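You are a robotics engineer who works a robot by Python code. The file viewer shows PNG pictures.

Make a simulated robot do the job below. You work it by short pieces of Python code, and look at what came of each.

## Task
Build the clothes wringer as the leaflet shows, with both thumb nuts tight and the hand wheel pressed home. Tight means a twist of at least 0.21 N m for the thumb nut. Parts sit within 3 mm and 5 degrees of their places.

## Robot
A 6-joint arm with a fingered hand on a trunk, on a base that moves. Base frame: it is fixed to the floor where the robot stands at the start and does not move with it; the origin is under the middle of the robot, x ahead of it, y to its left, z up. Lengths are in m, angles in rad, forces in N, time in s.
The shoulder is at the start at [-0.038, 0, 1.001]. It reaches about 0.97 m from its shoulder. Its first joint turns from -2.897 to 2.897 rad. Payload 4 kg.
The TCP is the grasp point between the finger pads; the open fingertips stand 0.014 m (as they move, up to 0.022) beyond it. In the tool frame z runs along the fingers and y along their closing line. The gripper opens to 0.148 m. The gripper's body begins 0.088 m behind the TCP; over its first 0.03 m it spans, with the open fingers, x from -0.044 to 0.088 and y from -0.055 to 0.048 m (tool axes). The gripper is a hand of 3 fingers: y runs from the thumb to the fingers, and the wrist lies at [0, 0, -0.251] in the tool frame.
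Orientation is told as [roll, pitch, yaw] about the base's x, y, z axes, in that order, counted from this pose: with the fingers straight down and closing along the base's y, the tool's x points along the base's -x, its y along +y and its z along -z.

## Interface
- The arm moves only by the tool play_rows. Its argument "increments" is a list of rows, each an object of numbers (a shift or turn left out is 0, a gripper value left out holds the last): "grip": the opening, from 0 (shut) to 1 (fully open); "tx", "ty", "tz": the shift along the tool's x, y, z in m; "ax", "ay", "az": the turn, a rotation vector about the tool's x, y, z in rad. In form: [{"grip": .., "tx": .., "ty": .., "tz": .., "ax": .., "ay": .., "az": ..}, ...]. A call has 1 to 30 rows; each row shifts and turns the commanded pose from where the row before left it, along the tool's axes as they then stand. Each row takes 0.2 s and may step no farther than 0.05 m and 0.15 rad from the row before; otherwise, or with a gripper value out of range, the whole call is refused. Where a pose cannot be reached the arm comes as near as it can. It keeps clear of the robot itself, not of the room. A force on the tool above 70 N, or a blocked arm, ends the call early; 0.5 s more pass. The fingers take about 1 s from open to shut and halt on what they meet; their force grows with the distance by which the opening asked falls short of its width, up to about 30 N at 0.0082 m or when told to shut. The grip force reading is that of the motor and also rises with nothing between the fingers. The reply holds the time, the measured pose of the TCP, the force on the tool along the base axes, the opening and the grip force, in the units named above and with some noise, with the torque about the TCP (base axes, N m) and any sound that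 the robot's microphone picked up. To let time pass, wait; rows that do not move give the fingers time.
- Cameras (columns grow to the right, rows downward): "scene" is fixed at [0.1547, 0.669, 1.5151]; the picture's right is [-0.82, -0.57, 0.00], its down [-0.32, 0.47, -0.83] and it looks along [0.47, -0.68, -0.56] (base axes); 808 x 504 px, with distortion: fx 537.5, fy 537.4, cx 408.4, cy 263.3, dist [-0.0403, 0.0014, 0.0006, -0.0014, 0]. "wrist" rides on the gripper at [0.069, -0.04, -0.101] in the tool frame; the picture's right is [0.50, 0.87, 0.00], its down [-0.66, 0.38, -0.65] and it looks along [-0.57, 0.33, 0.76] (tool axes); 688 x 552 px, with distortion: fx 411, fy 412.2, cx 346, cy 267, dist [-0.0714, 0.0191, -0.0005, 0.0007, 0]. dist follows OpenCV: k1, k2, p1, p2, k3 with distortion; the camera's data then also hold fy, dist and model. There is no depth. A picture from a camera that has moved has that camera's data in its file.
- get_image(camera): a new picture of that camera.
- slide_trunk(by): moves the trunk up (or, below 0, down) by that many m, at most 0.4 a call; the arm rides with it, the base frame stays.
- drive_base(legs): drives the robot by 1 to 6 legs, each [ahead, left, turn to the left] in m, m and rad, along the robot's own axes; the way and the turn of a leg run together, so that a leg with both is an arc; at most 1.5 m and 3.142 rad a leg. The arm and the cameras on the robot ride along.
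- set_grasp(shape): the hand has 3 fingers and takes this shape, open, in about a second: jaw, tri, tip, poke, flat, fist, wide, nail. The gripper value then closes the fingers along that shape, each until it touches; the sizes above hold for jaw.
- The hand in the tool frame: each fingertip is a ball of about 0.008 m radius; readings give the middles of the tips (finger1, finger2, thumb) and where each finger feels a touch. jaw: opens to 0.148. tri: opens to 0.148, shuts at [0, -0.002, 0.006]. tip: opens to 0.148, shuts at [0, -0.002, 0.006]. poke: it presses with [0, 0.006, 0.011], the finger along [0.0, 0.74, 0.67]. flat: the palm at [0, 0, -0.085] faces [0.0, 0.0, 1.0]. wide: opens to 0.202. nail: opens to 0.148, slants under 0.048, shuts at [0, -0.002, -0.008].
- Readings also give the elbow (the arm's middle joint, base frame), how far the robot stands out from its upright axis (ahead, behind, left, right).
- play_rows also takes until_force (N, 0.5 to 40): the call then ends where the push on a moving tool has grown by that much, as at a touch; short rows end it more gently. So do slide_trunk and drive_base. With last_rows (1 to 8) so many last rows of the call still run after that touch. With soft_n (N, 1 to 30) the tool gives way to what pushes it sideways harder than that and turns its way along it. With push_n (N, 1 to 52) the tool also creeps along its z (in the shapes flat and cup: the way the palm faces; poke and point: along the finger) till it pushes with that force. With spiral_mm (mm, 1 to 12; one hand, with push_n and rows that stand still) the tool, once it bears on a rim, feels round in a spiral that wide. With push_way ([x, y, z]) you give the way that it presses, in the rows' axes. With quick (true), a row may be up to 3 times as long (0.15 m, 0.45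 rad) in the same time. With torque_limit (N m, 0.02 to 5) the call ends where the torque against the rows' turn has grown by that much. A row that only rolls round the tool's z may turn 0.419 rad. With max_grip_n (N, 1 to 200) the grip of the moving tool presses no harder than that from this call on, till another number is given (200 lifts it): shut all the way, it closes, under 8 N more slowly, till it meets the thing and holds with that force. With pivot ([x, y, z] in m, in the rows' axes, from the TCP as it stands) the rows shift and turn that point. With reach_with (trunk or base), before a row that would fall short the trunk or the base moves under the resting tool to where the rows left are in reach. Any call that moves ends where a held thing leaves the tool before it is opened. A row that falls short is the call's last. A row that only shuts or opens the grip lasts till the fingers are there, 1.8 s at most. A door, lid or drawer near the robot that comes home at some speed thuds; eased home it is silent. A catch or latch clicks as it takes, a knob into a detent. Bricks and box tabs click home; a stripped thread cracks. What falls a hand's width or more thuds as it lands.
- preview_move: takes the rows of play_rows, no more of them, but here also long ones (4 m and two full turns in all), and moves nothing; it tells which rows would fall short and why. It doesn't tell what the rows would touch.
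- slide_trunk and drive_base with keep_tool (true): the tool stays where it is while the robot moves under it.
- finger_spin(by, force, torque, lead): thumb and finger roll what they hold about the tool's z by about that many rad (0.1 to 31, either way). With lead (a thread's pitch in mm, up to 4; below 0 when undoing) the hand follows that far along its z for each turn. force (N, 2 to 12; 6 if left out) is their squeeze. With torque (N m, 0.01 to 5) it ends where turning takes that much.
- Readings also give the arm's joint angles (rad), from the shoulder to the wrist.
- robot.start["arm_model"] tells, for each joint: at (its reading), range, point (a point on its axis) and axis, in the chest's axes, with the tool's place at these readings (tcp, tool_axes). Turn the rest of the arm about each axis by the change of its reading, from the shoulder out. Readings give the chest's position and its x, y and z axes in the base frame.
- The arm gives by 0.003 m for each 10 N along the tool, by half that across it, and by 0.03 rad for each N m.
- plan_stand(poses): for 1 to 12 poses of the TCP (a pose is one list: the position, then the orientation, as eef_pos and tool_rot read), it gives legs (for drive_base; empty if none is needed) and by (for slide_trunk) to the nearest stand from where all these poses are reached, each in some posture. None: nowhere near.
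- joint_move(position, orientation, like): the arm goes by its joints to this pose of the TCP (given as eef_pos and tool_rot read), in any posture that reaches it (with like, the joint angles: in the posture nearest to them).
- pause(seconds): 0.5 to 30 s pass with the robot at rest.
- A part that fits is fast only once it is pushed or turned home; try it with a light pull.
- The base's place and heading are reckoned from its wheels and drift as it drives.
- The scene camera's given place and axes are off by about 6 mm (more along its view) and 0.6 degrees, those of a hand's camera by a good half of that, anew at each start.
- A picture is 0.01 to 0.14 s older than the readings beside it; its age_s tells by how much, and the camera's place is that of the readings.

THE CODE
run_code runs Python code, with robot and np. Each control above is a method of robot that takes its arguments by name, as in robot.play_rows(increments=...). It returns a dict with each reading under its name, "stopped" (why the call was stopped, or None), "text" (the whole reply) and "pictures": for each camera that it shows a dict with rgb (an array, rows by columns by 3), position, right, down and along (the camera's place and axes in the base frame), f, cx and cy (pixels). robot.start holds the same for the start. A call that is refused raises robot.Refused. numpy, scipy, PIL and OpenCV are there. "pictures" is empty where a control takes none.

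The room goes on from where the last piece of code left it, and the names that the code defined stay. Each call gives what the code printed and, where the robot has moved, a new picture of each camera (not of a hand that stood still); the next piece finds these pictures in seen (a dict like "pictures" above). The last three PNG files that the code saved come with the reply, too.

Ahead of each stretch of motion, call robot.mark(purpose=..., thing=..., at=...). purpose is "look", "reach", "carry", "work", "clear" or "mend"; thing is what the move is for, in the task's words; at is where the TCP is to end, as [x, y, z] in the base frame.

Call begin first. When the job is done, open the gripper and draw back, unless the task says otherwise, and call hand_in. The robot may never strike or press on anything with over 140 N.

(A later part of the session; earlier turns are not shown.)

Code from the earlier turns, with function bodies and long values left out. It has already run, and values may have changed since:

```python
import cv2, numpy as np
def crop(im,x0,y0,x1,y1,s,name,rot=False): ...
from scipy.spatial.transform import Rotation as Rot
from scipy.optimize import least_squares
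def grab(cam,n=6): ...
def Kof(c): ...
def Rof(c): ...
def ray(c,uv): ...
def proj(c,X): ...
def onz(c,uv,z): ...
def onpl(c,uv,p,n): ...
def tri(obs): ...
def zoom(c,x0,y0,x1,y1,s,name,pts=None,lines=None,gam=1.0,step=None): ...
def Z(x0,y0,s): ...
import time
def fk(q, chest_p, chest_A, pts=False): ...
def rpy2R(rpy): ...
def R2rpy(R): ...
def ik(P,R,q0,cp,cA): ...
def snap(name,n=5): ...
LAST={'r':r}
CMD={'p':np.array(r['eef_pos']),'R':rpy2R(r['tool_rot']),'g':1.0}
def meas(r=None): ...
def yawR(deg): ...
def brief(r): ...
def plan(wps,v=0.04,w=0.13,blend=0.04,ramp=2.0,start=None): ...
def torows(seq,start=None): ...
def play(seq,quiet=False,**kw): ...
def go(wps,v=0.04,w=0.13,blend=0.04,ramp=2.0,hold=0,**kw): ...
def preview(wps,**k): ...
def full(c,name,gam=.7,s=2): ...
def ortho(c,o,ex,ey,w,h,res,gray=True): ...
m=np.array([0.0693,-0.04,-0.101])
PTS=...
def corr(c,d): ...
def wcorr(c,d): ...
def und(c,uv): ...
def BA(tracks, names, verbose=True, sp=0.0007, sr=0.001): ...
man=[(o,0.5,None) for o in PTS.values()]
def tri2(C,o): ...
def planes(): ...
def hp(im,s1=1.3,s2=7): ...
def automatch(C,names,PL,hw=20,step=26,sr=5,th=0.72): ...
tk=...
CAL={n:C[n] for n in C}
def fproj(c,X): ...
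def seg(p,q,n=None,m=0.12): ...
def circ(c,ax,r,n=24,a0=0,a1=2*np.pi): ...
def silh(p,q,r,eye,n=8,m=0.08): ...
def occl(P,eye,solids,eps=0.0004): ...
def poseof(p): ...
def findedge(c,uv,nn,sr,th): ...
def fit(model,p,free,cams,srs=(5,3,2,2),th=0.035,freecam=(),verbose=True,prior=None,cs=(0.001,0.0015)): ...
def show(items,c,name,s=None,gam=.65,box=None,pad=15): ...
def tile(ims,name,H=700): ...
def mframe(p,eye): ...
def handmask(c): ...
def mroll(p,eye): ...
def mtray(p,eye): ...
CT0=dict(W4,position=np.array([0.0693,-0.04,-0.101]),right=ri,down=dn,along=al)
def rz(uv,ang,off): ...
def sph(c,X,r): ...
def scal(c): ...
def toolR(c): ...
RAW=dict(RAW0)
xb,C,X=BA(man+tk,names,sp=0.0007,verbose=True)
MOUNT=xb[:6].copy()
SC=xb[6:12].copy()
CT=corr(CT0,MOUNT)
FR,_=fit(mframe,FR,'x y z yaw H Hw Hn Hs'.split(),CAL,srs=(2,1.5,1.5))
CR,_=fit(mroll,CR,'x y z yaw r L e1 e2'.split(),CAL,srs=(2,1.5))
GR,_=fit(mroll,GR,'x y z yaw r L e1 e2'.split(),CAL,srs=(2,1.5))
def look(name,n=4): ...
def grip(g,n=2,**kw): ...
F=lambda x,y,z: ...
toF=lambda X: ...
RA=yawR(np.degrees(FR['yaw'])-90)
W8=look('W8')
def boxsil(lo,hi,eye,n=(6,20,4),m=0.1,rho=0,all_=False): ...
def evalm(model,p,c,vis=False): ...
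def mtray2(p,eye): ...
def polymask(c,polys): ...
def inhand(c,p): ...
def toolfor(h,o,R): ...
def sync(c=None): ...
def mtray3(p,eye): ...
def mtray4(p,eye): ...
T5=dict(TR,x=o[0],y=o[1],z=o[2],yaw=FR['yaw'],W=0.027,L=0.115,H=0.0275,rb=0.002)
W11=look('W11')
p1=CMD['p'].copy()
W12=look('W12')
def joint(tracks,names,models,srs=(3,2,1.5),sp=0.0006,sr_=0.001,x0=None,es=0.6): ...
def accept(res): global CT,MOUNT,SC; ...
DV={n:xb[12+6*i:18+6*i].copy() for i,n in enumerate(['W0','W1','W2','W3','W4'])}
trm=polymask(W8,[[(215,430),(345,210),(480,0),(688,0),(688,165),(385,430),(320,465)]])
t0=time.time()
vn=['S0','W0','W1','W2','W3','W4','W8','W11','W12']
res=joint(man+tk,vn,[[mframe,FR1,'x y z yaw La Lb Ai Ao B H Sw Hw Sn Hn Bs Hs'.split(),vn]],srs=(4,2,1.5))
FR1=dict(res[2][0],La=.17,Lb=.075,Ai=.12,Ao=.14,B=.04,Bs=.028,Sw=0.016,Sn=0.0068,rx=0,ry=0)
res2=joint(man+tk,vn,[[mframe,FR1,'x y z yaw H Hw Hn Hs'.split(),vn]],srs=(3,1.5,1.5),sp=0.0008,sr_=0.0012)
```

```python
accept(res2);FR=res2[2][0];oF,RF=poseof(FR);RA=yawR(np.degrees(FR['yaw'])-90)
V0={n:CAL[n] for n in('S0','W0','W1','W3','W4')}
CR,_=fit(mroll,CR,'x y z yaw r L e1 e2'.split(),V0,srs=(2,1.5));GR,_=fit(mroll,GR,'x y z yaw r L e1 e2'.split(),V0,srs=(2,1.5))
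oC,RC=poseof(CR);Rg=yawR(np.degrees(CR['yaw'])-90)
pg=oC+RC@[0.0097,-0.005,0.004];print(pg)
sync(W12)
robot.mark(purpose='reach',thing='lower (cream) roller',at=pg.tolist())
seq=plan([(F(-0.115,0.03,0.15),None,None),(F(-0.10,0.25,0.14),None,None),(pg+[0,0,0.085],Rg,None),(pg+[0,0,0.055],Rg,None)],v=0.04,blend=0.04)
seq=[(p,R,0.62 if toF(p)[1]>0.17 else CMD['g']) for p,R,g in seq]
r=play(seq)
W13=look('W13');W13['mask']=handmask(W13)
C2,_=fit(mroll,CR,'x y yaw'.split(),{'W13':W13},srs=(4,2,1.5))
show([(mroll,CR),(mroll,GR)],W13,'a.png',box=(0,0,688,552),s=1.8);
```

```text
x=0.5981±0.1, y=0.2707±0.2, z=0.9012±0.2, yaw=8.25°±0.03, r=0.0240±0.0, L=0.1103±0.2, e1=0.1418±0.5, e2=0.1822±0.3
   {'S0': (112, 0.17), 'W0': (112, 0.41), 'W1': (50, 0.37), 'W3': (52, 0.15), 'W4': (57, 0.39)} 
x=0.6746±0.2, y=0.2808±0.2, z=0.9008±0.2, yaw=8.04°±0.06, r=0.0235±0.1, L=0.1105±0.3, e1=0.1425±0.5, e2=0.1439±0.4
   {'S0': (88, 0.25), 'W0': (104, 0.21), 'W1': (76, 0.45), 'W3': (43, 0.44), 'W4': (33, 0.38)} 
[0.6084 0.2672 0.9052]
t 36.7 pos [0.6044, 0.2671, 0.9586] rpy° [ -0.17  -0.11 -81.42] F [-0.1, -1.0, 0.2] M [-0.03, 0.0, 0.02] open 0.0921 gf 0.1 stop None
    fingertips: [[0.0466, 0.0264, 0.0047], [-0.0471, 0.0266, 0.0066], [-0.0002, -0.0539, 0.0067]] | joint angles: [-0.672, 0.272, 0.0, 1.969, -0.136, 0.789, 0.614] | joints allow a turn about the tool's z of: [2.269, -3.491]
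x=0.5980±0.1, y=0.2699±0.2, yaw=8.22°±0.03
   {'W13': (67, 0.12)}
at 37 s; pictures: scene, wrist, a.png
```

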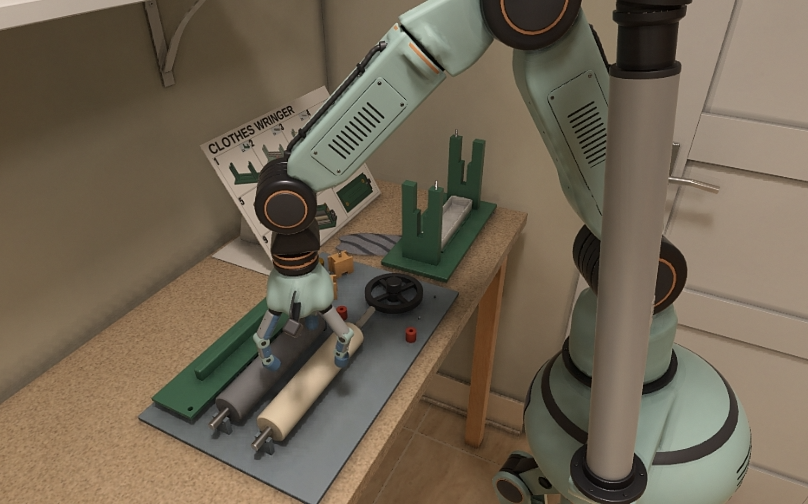

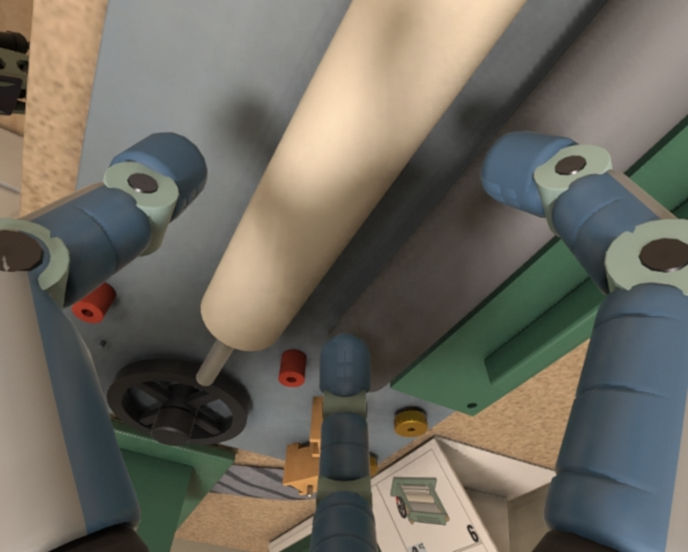

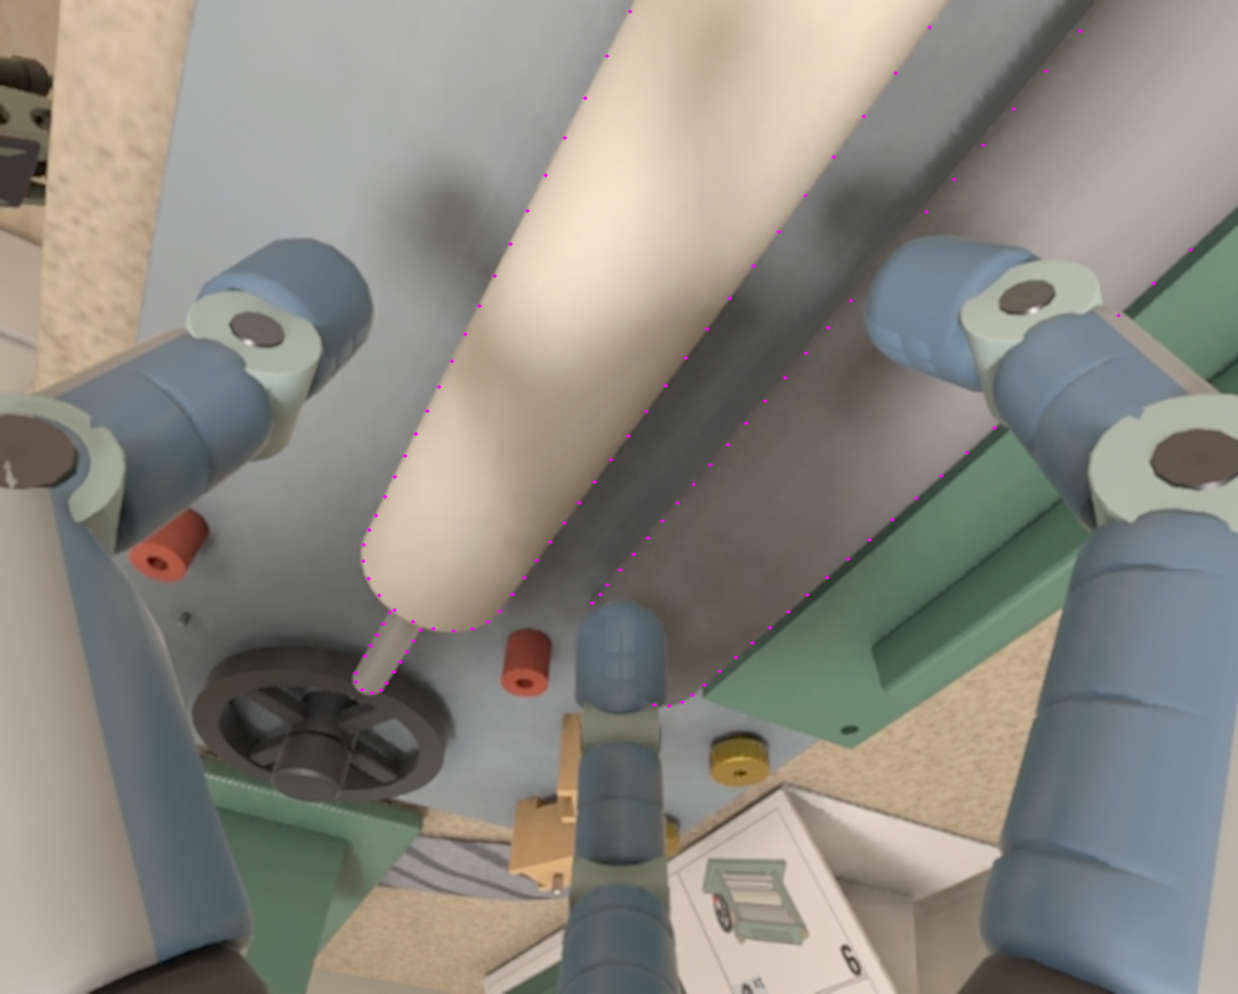

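```python
def sync(c=None,k=0.4):
    p,R=c['tool'] if c is not None else meas()
    CMD['p']=p.copy();CMD['R']=Rot.from_rotvec(k*Rot.from_matrix(R@CMD['R'].T).as_rotvec()).as_matrix()@CMD['R']
sync(W13)
r=go([(pg+[0,0,0.03],Rg,None),(pg,Rg,None)],v=0.015,blend=0.01)
r=grip(0.0,3,max_grip_n=200)
W14=look('W14');W14['mask']=handmask(W14)
```

```text
t 38.2 pos [0.6073, 0.2675, 0.9053] rpy° [ -0.17  -0.11 -81.42] F [0.0, -0.1, 0.3] M [0.01, 0.0, -0.01] open 0.0921 gf 0.0 stop None
    fingertips: [[0.0466, 0.0264, 0.0047], [-0.0471, 0.0266, 0.0066], [-0.0002, -0.0539, 0.0067]] | joint angles: [-0.654, 0.374, 0.0, 1.997, -0.154, 0.658, 0.623] | joints allow a turn about the tool's z of: [2.269, -3.665]
t 40.1 pos [0.6084, 0.2684, 0.905] rpy° [ -0.06   0.   -81.42] F [1.1, 1.1, 0.6] M [0.0, -0.01, -0.03] open 0.0659 gf 0.0 stop None
    mean force: [0.49, 0.55, 0.09] | fingertips: [[0.0324, 0.0213, 0.0068], [-0.0375, 0.022, 0.0059], [-0.0001, -0.0413, 0.0061]] | touch: [[0.0323, 0.0145, 0.0069], -, -] | joint angles: [-0.654, 0.374, 0.0, 1.995, -0.154, 0.658, 0.623] | joints allow a turn about the tool's z of: [2.269, -3.665]
at 40 s; pictures: scene, wrist
```

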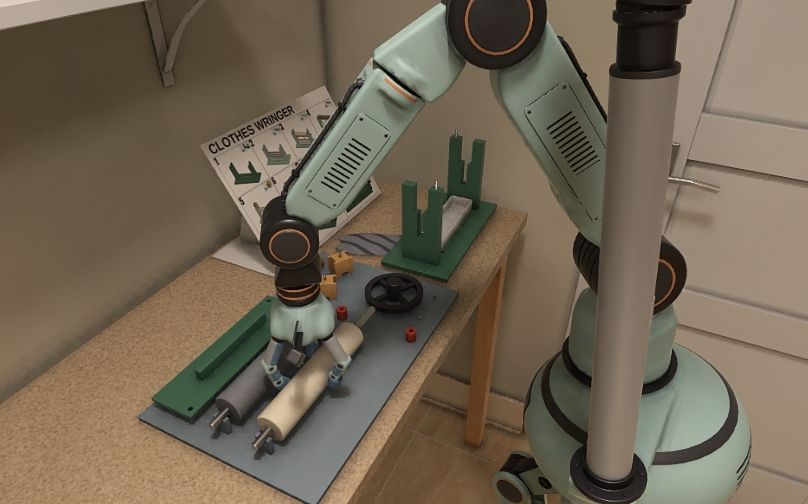

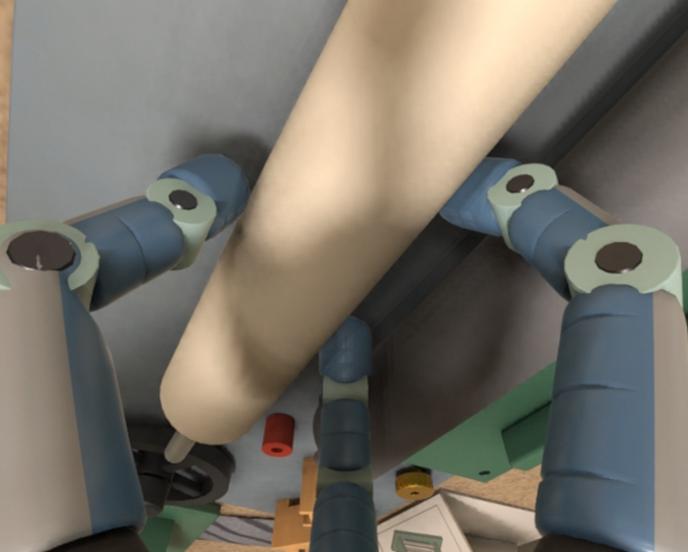

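```python
r=robot.play_rows(increments=[{'grip':0.0}]+[{}]*3);LAST['r']=r;brief(r)
```

```text
t 41.4 pos [0.6089, 0.2687, 0.9052] rpy° [ -0.06   0.   -81.53] F [3.2, 2.6, 0.9] M [0.07, -0.06, -0.05] open 0.0635 gf 0.1 stop None
    mean force: [1.83, 2.11, -0.08] | fingertips: [[0.0315, 0.02, 0.0062], [-0.0375, 0.022, 0.0059], [-0.0001, -0.0413, 0.0061]] | touch: [[0.0313, 0.0134, 0.0066], -, -] | joint angles: [-0.654, 0.374, 0.0, 1.993, -0.154, 0.658, 0.623] | joints allow a turn about the tool's z of: [2.269, -3.665]
at 41 s; pictures: scene, wrist
```

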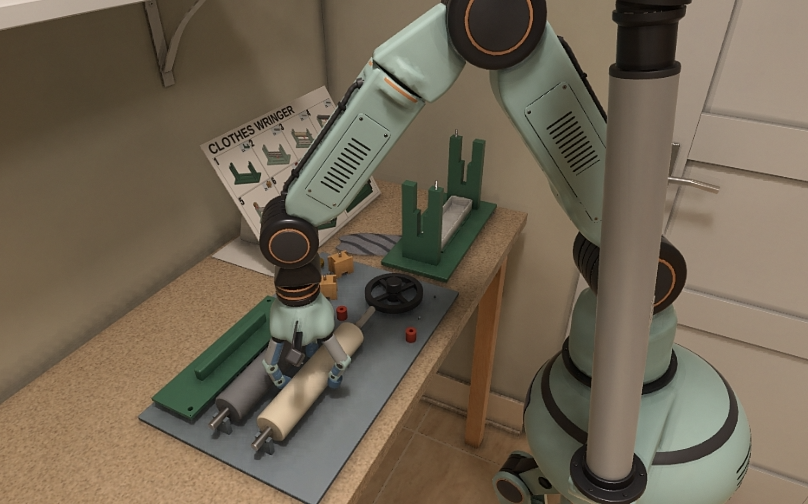

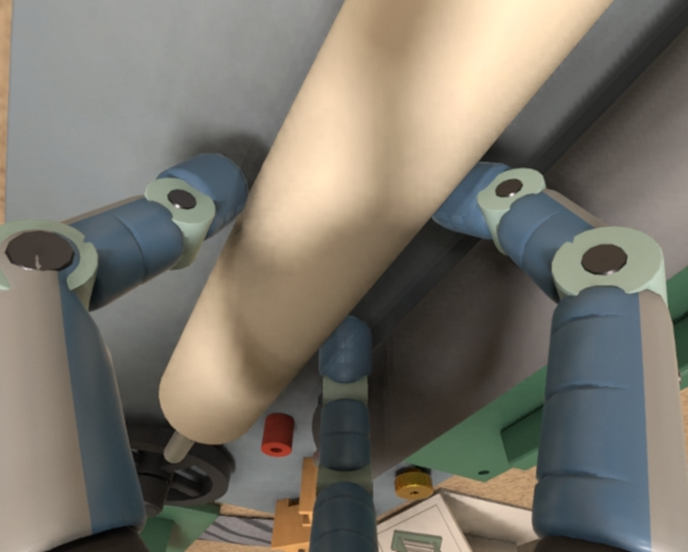

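```python
r=robot.pause(seconds=1.0);LAST['r']=r;brief(r)
```

```text
t 42.4 pos [0.6092, 0.268, 0.9065] rpy° [  0.06  -0.06 -81.65] F [2.5, 2.9, 0.0] M [0.05, -0.01, -0.05] open 0.0628 gf 26.5 stop None
    mean force: [2.71, 2.88, 0.38] | fingertips: [[0.0294, 0.0186, 0.0078], [-0.0362, 0.0202, 0.0053], [-0.0001, -0.0413, 0.0061]] | touch: [[0.029, 0.0129, 0.0073], -, [-0.0005, -0.0335, 0.0055]] | joint angles: [-0.654, 0.374, 0.0, 1.993, -0.154, 0.658, 0.623]
at 42 s; pictures: scene, wrist
```

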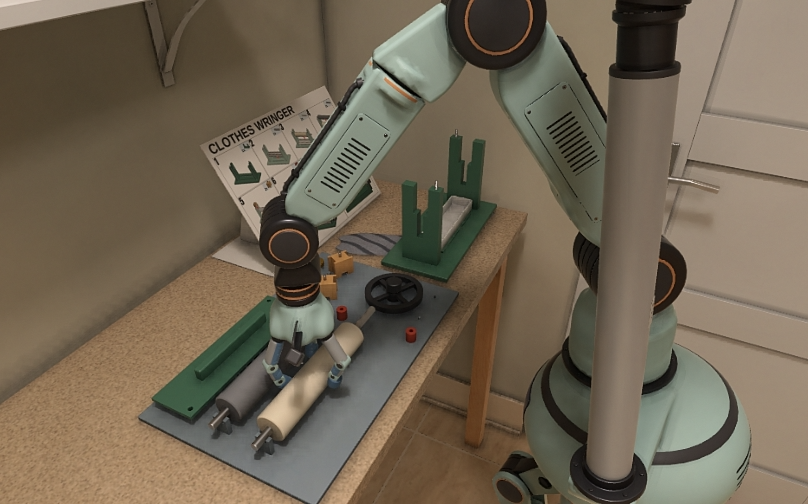

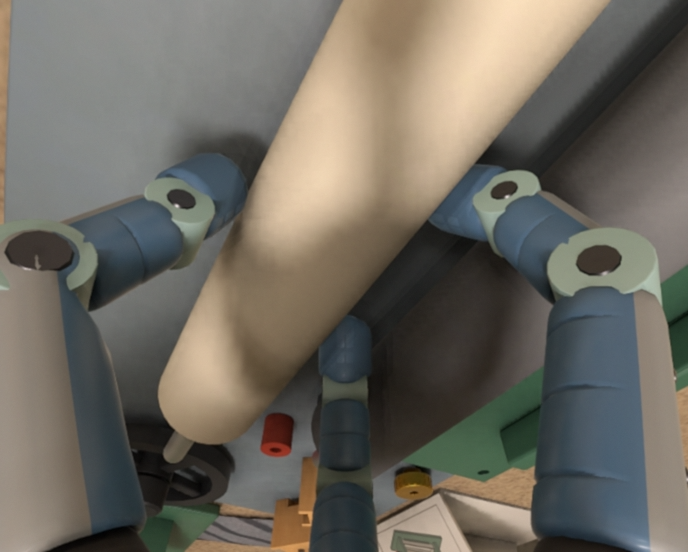

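```python
r=robot.pause(seconds=1.0);LAST['r']=r;brief(r)
```

```text
t 43.4 pos [0.6096, 0.2689, 0.9054] rpy° [  0.     0.   -81.19] F [4.4, 2.6, 0.3] M [0.07, -0.05, 0.11] open 0.051 gf 30.0 stop None
    mean force: [3.48, 2.46, 0.11] | fingertips: [[0.0106, 0.0171, 0.0019], [-0.0159, 0.0165, 0.0029], [0.0004, -0.0392, 0.0048]] | touch: [[0.0105, 0.0115, 0.0027], [-0.0163, 0.0118, 0.0028], [-0.0007, -0.0356, 0.0051]] | joint angles: [-0.654, 0.375, 0.0, 1.995, -0.155, 0.654, 0.62]
at 43 s; pictures: scene, wrist
```

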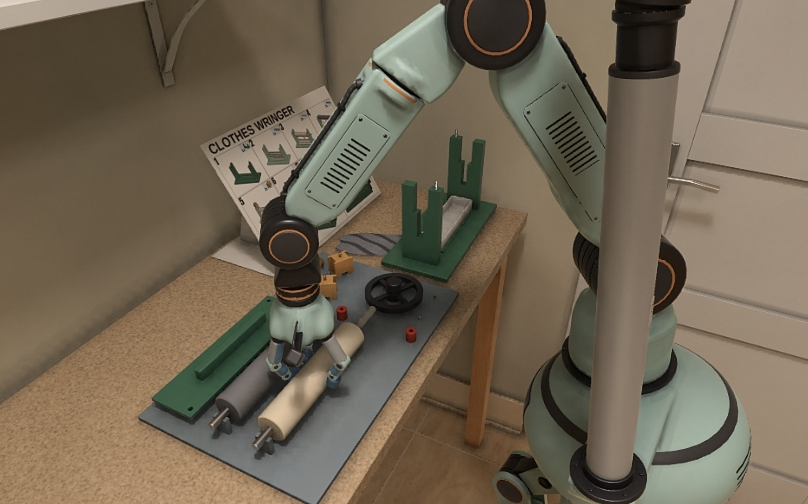

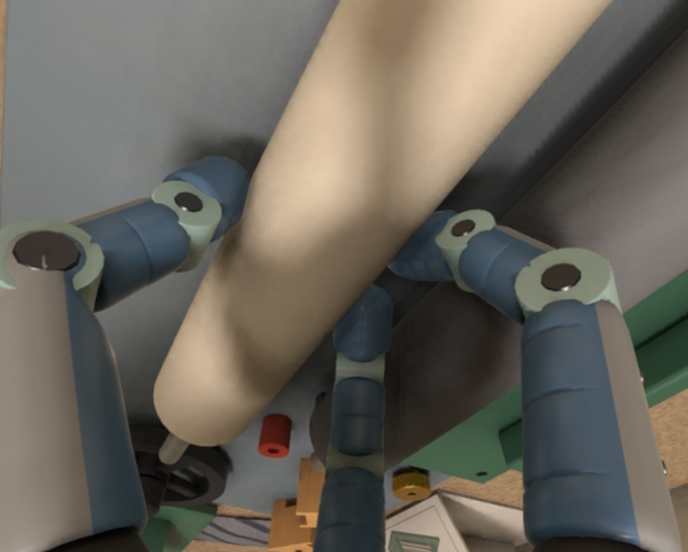

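```python
robot.mark(purpose='carry',thing='lower (cream) roller',at=F(0.01,0,0.07).tolist())
sync(None);p0=CMD['p'].copy()
r=go([(p0+[0,0,0.045],None,None)],v=0.012,hold=2)
W15=look('W15');W15['mask']=handmask(W15);S15=scal(grab('scene',6))
S15['mask']=polymask(S15,[[(260,280),(345,280),(355,375),(262,380)]])
C3=dict(CR,z=CR['z']+0.045,rx=0);C3,_=fit(mroll,C3,'x y z yaw rx'.split(),{'W15':W15,'S15':S15},srs=(8,5,3,1.5));print(inhand(W15,C3)[0])
tile([show([(mroll,C3)],S15,None),show([(mroll,C3)],W15,None,box=(0,0,688,552),s=1.8)],'a.png',800)
```

```text
t 45.2 pos [0.6088, 0.2672, 0.9514] rpy° [  0.    -0.06 -81.47] F [-0.4, 0.6, -6.6] M [0.0, -0.12, -0.04] open 0.0523 gf 29.9 stop None
    mean force: [0.07, -0.4, -7.19] | fingertips: [[0.0092, 0.0138, 0.0033], [-0.0194, 0.0133, 0.0036], [0.0001, -0.0426, 0.007]] | touch: [[0.0101, 0.0092, 0.0044], [-0.0176, 0.0078, 0.0057], [-0.0003, -0.0394, 0.0054]] | joint angles: [-0.663, 0.288, 0.0, 1.969, -0.138, 0.768, 0.609] | joints allow a turn about the tool's z of: [2.269, -3.491]
x=0.5994±0.2, y=0.2665±0.4, z=0.9428±0.4, yaw=8.11°±0.10, rx=-0.98°±0.16
   {'W15': (15, 0.43), 'S15': (61, 0.54)} 
[ 0.001  -0.0094  0.0084]
at 45 s; pictures: scene, wrist, a.png
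```

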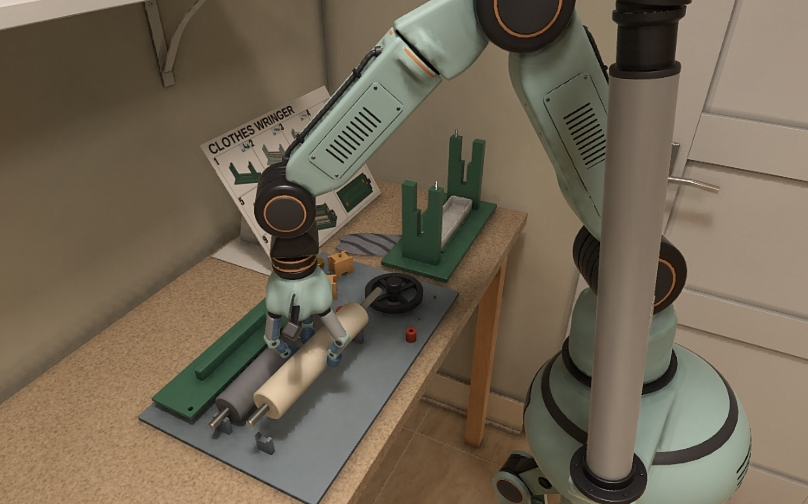

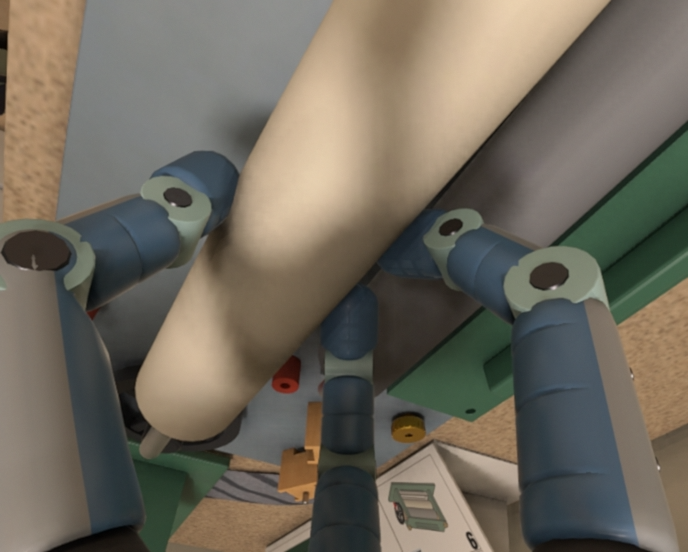

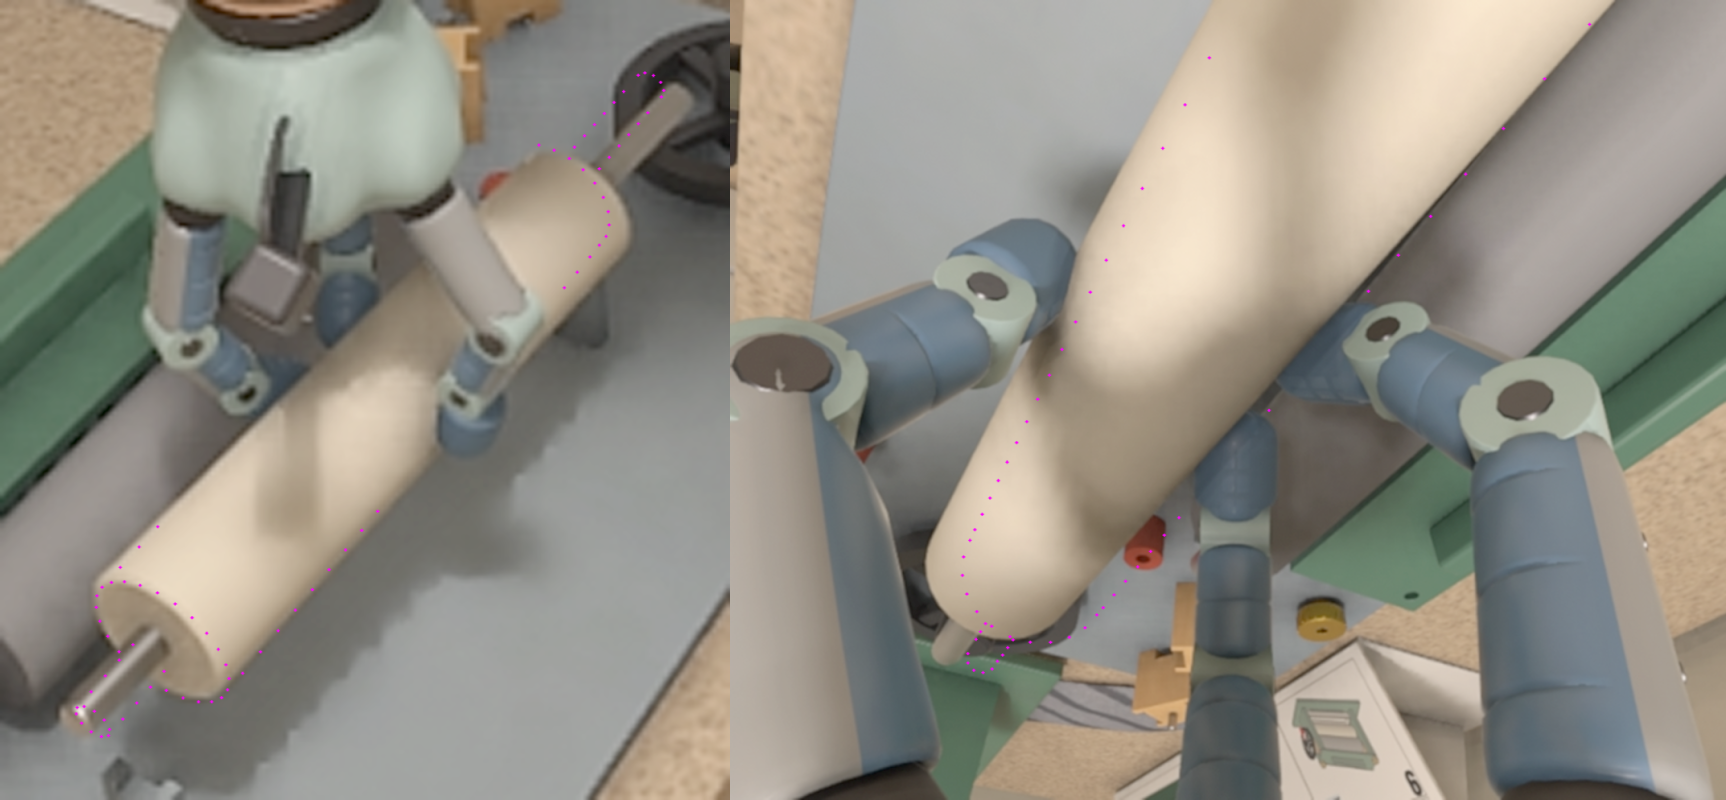

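```python
def score(model,p,cams,sr=1.5):
    n=0
    for c in cams.values():
        uv,nn,ok=evalm(model,p,c,True)
        if ok.sum():
            e,g=findedge(c,uv[ok],nn[ok],sr,0.06);n+=(g*np.exp(-((e-uv[ok])**2).sum(1)/1.0)).sum()
    return n
def mfit(model,p,free,cams,spread,n=14,srs=(10,6,3,1.5),prior=None,**k):
    rng=np.random.default_rng(0);best=None
    for i in range(n):
        q=dict(p)
        if i:
            for kk,s in spread.items(): q[kk]=p[kk]+s*rng.standard_normal()
        try: q,_=fit(model,q,free,cams,srs=srs,verbose=False,prior=prior,**k)
        except Exception as ex: continue
        s=score(model,q,cams)
        if best is None or s>best[0]: best=(s,q)
    print('score',round(best[0],1));return fit(model,best[1],free,cams,srs=(1.5,),prior=prior,**k)[0]
SPR=dict(x=.003,y=.003,z=.003,yaw=.03,rx=.02)
C3=dict(CR,x=0.5935,y=0.268,z=0.946,yaw=CR['yaw']-0.05,rx=0)
C3=mfit(mroll,C3,'x y z yaw rx'.split(),{'W15':W15,'S15':S15},SPR);print(inhand(W15,C3)[0])
tile([show([(mroll,C3)],S15,None),show([(mroll,C3)],W15,None,box=(0,0,688,552),s=1.8)],'a.png',800)
```

```text
score 121.7
x=0.5931±0.1, y=0.2679±0.3, z=0.9470±0.1, yaw=5.63°±0.03, rx=-0.11°±0.06
   {'W15': (58, 0.13), 'S15': (77, 0.16)} 
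[ 0.0033 -0.0154  0.0043]
at 45 s; pictures: a.png
```

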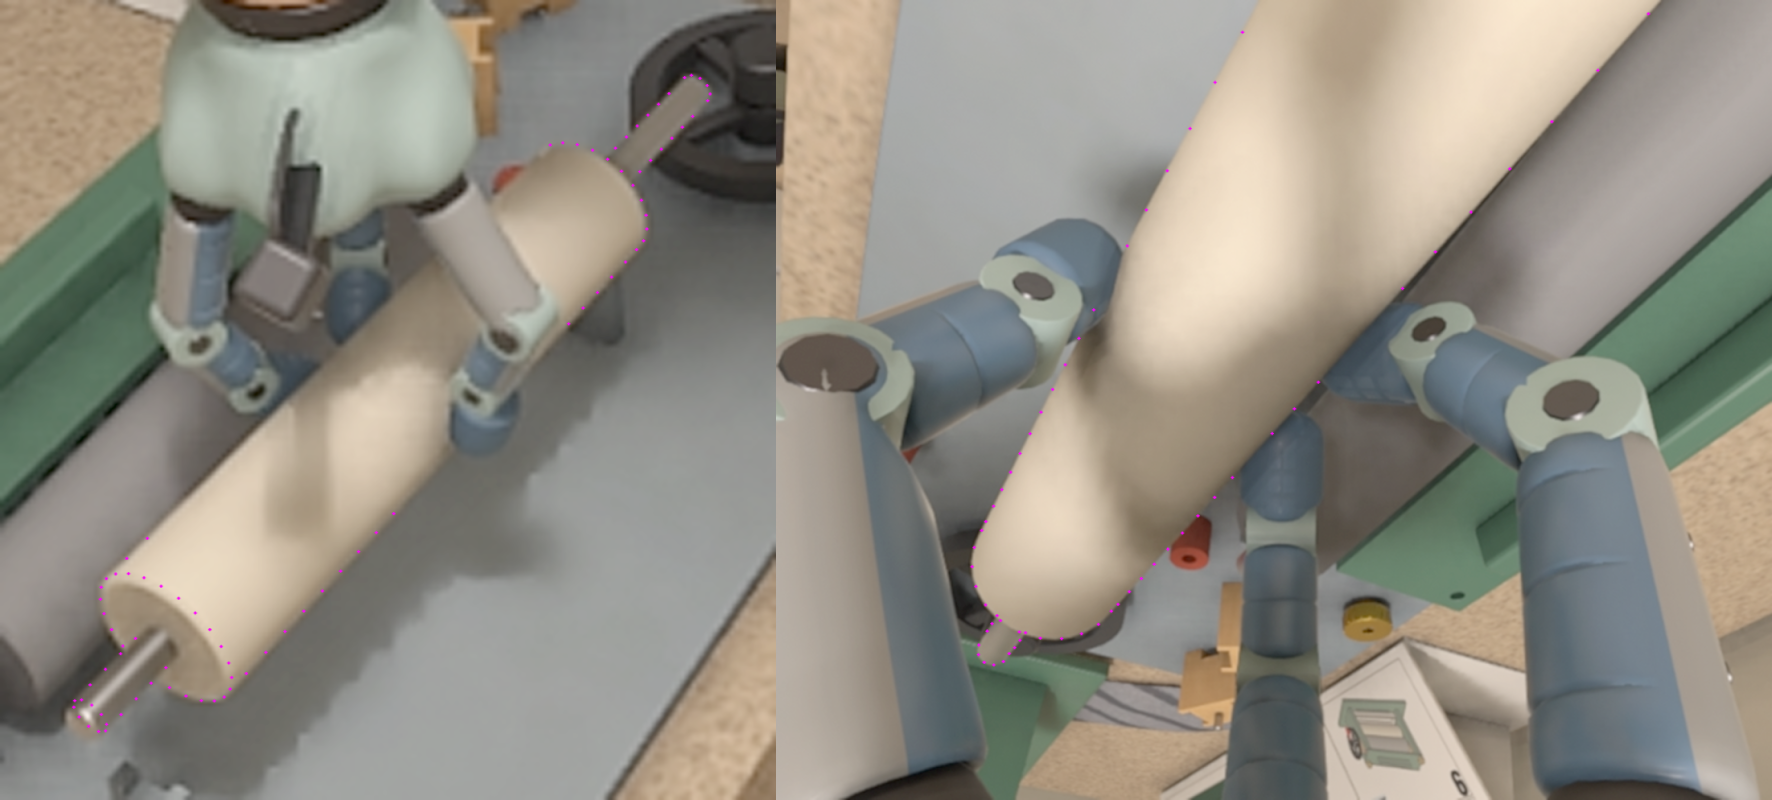

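```python
C3['ry']=0;hC=inhand(W15,C3);sync(W15)
a=toolfor(hC,F(-0.02,0.40,0.215),RF);b=toolfor(hC,F(0,0.02,0.23),RF);c_=toolfor(hC,F(0,0,0.19),RF)
r=go([a,b,c_],v=0.033,blend=0.07,ramp=3,hold=1)
def slook(n=6): return scal(grab('scene',n))
def fromhand(c,h,p):
    o=c['tool'][0]+c['tool'][1]@h[0];e=Rot.from_matrix(c['tool'][1]@h[1]).as_euler('xyz');return dict(p,x=o[0],y=o[1],z=o[2],rx=e[0],ry=e[1],yaw=e[2])
W16=look('W16');W16['mask']=handmask(W16);S16=slook()
C4=fromhand(W16,hC,C3)
tile([show([(mroll,C4)],S16,None),show([(mroll,C4),(mframe,FR)],W16,None,box=(0,0,688,552),s=1.8)],'a.png',850)
```

```text
t 50.0 pos [0.6921, -0.2475, 1.0721] rpy° [ -0.23  -0.06 -77.52] F [-0.6, -0.9, -7.8] M [0.04, -0.11, 0.04] open 0.0517 gf 29.7 stop None
    fingertips: [[0.0105, 0.0128, 0.0032], [-0.0185, 0.0118, 0.0025], [0.0001, -0.0426, 0.007]] | touch: [[0.0118, 0.0088, 0.004], [-0.0194, 0.0067, 0.0064], [0.0, -0.039, 0.0046]] | joint angles: [0.545, 0.264, 0.0, 1.592, 0.084, 1.159, -0.789] | joints allow a turn about the tool's z of: [3.665, -2.094]
at 50 s; pictures: scene, wrist, a.png
```

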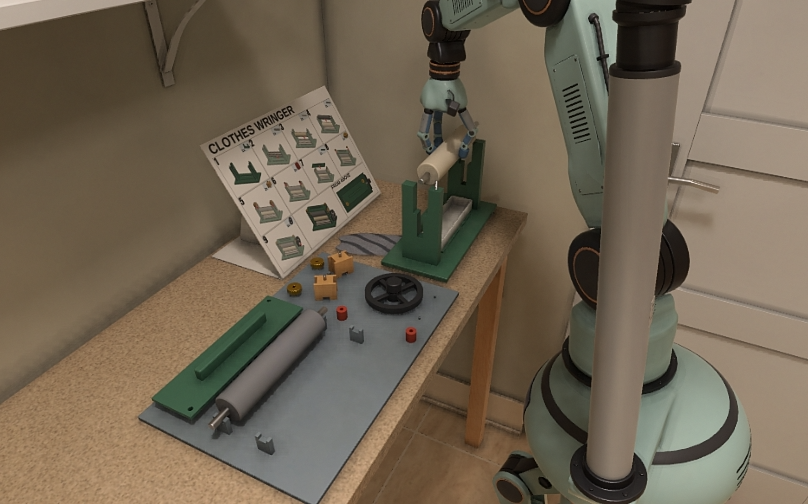

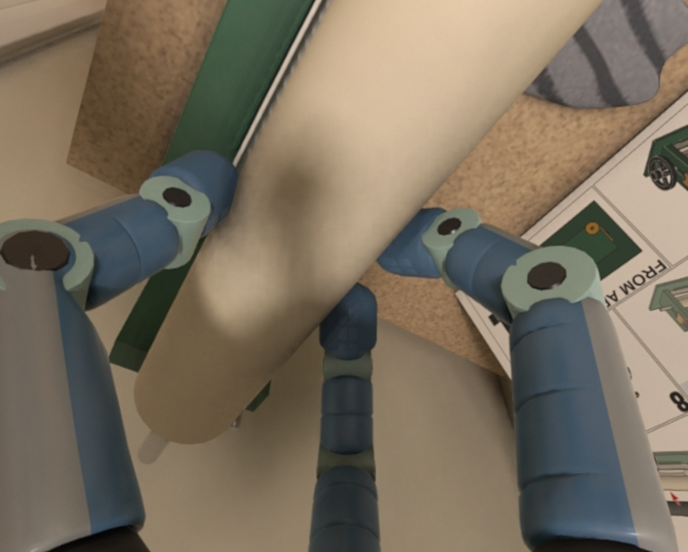

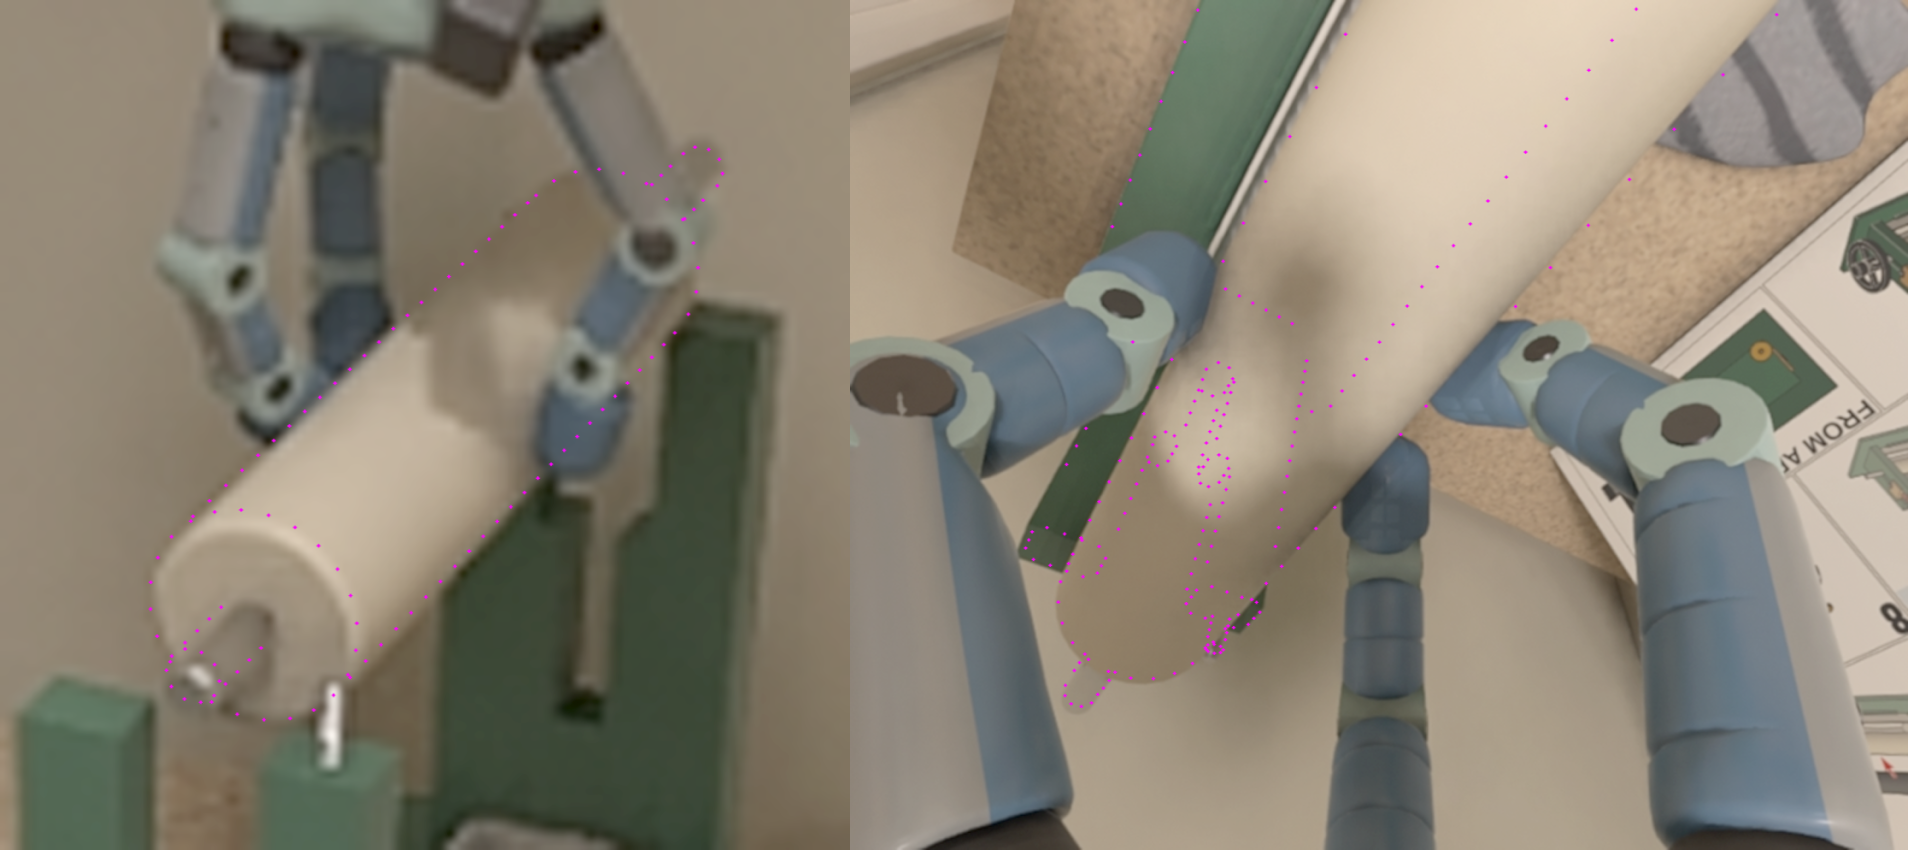

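```python
def relF(p):
    o,R=poseof(p);e=np.degrees(Rot.from_matrix(RF.T@R).as_euler('xyz'));return (toF(o)*1e3).round(1),e.round(2)
C4['ry']=0;C4,_=fit(mroll,C4,'x y z yaw rx'.split(),{'W16':W16},srs=(4,2,1.5),th=0.02);print(relF(C4),inhand(W16,C4)[0])
hC=inhand(W16,C4);sync(W16)
r=go([toolfor(hC,F(0,0,0.17),RF),toolfor(hC,F(0,0,0.124),RF)],v=0.015,blend=0.01,hold=1)
W17=look('W17');W17['mask']=handmask(W17);S17=slook()
C5=fromhand(W17,hC,C4);C5['ry']=0;C5,_=fit(mroll,C5,'x y z yaw rx'.split(),{'W17':W17},srs=(4,2,1.5),th=0.02);print(relF(C5),inhand(W17,C5)[0])
tile([show([(mroll,C5),(mframe,FR)],S17,None,box=(395,120,495,250)),show([(mroll,C5),(mframe,FR)],W17,None,box=(0,0,688,552),s=1.8)],'a.png',900)
```

```text
x=0.6766±0.1, y=-0.2477±0.6, z=1.0678±0.2, yaw=9.50°±0.05, rx=-0.94°±0.13
   {'W16': (53, 0.22)} 
(array([ -2.3,   0.6, 190.6]), array([-0.94,  0.  , -0.2 ])) [ 0.0035 -0.0157  0.0044]
t 51.9 pos [0.6952, -0.2468, 1.006] rpy° [ -0.34   0.86 -77.58] F [0.1, 0.6, -6.9] M [0.02, -0.11, -0.01] open 0.0517 gf 29.7 stop None
    fingertips: [[0.0105, 0.0128, 0.0032], [-0.0185, 0.0118, 0.0025], [0.0001, -0.0426, 0.007]] | touch: [[0.0113, 0.0095, 0.0046], [-0.0192, 0.0078, 0.0064], [0.0001, -0.0386, 0.0055]] | joint angles: [0.536, 0.344, 0.0, 1.669, 0.099, 1.012, -0.801] | joints allow a turn about the tool's z of: [3.665, -2.094]
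x=0.6794±0.1, y=-0.2462±0.5, z=1.0017±0.2, yaw=9.56°±0.04, rx=-0.38°±0.10
   {'W17': (57, 0.15)} 
(array([  0.7,   1.6, 124.5]), array([-0.38,  0.  , -0.14])) [ 0.0038 -0.0157  0.0043]
at 52 s; pictures: scene, wrist, a.png
```

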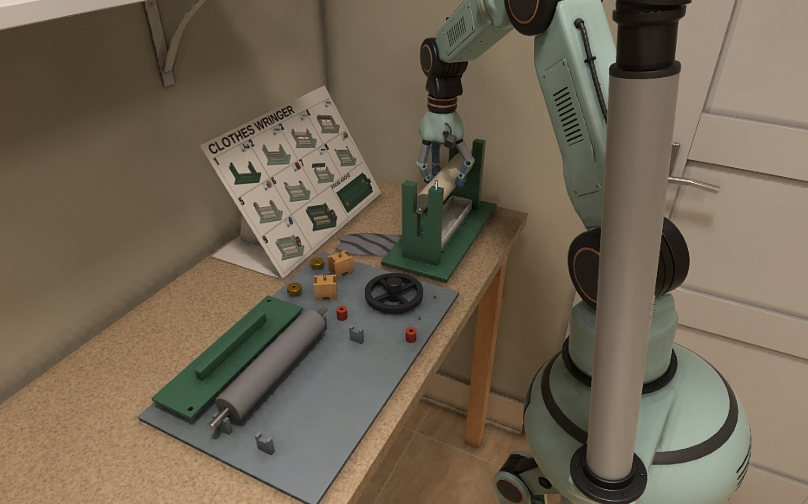

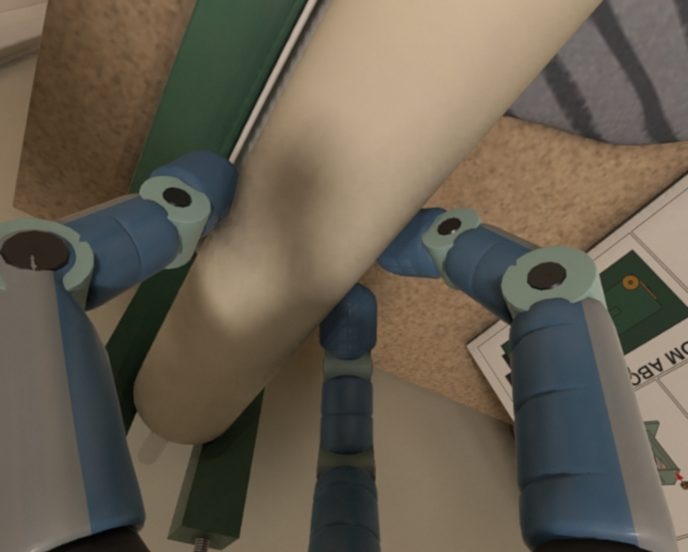

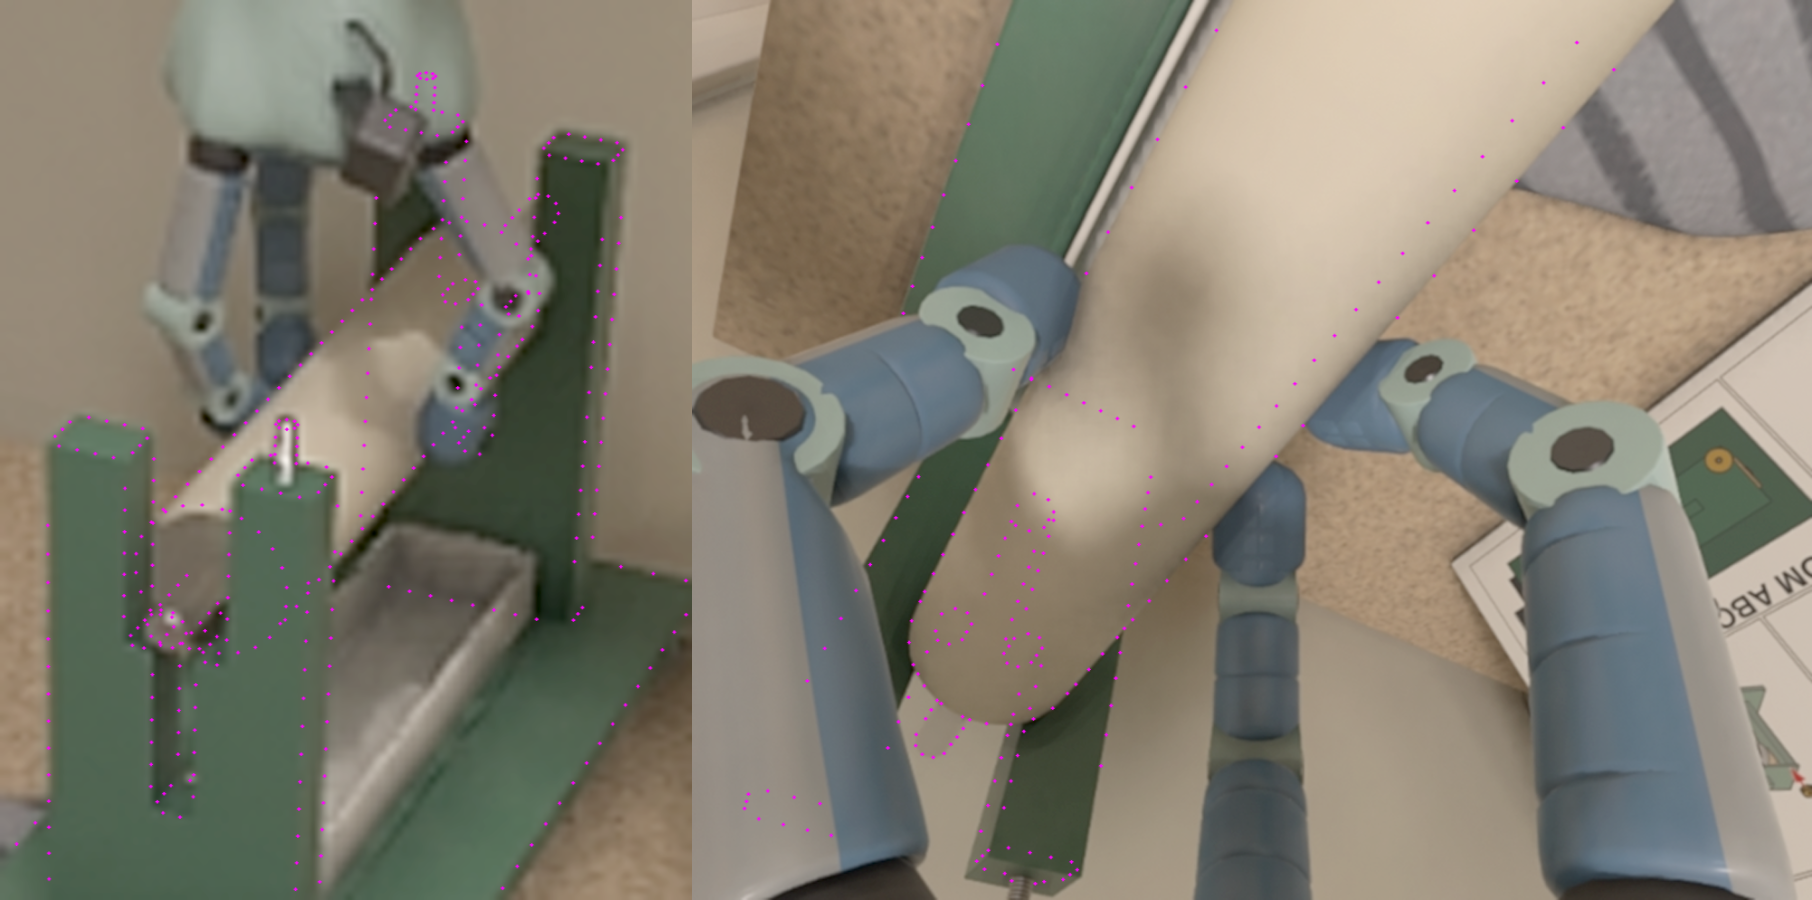

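```python
def objmask(c,model,p,grow=5):
    h,w=c['rgb'].shape[:2];o,R=poseof(p);eye=R.T@(c['position']-o);_,S=model(p,eye)
    u,v=np.meshgrid(np.arange(0,w,2),np.arange(0,h,2));n=und(c,np.c_[u.ravel(),v.ravel()]);d=np.c_[n,np.ones(len(n))]@Rof(c)@R
    mm=occl(eye+2*d,eye,S).reshape(u.shape).astype(np.uint8)
    return cv2.dilate(cv2.resize(mm,(w,h),interpolation=cv2.INTER_NEAREST),np.ones((2*grow+1,2*grow+1)))>0
def register(c,extra=None,srs=(6,4,2,1.5),cs=(0.0015,0.002),models=None):
    """correct the camera (and tool) pose so the frame model fits"""
    d=dict(c);d['mask']=c.get('mask',False)|(extra if extra is not None else np.zeros(c['rgb'].shape[:2],bool))
    _,cc=fit(models or mframe,FR,[],{'c':d},srs=srs,freecam=('c',),cs=cs);n=cc['c']
    dR=Rof(n).T@Rof(c);out=dict(c)
    for k in('position','right','down','along'): out[k]=n[k]
    out['tool']=(n['position']+dR@(c['tool'][0]-c['position']),dR@c['tool'][1]);print('tool shift (frame mm)',(RF.T@(out['tool'][0]-c['tool'][0])*1e3).round(1))
    return out
fing=lambda W: polymask(W,[[(0,215),(140,185),(165,150),(235,150),(235,235),(95,310),(150,552),(0,552)],[(378,205),(480,205),(605,250),(688,552),(515,552),(510,320),(378,275)],[(318,280),(378,280),(385,552),(305,552)]])
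W17['mask']=fing(W17);W16['mask']=fing(W16)
for W_,C_ in((W16,C4),(W17,C5)):
    Wr=register(W_,objmask(W_,mroll,C_));print(relF(fromhand(Wr,inhand(W_,C_),C_)))
show([(mframe,FR)],Wr,'a.png',box=(0,0,688,552),s=1.8);
```

```text
{'c': (17, 0.12)} [ 0.4  0.4 -1.   0.5 -0.2  0.4]
tool shift (frame mm) [ 0.5  0.4 -1. ]
(array([ -1.8,   1. , 189.6]), array([-0.92, -0.01, -0.18]))

   {'c': (34, 0.25)} [ 1.2 -0.5 -3.1  0.8  0.8  0.2]
tool shift (frame mm) [ 1.1 -0.6 -3.2]
(array([  1.8,   1. , 121.4]), array([-0.33,  0.04, -0.13]))
at 52 s; pictures: a.png
```

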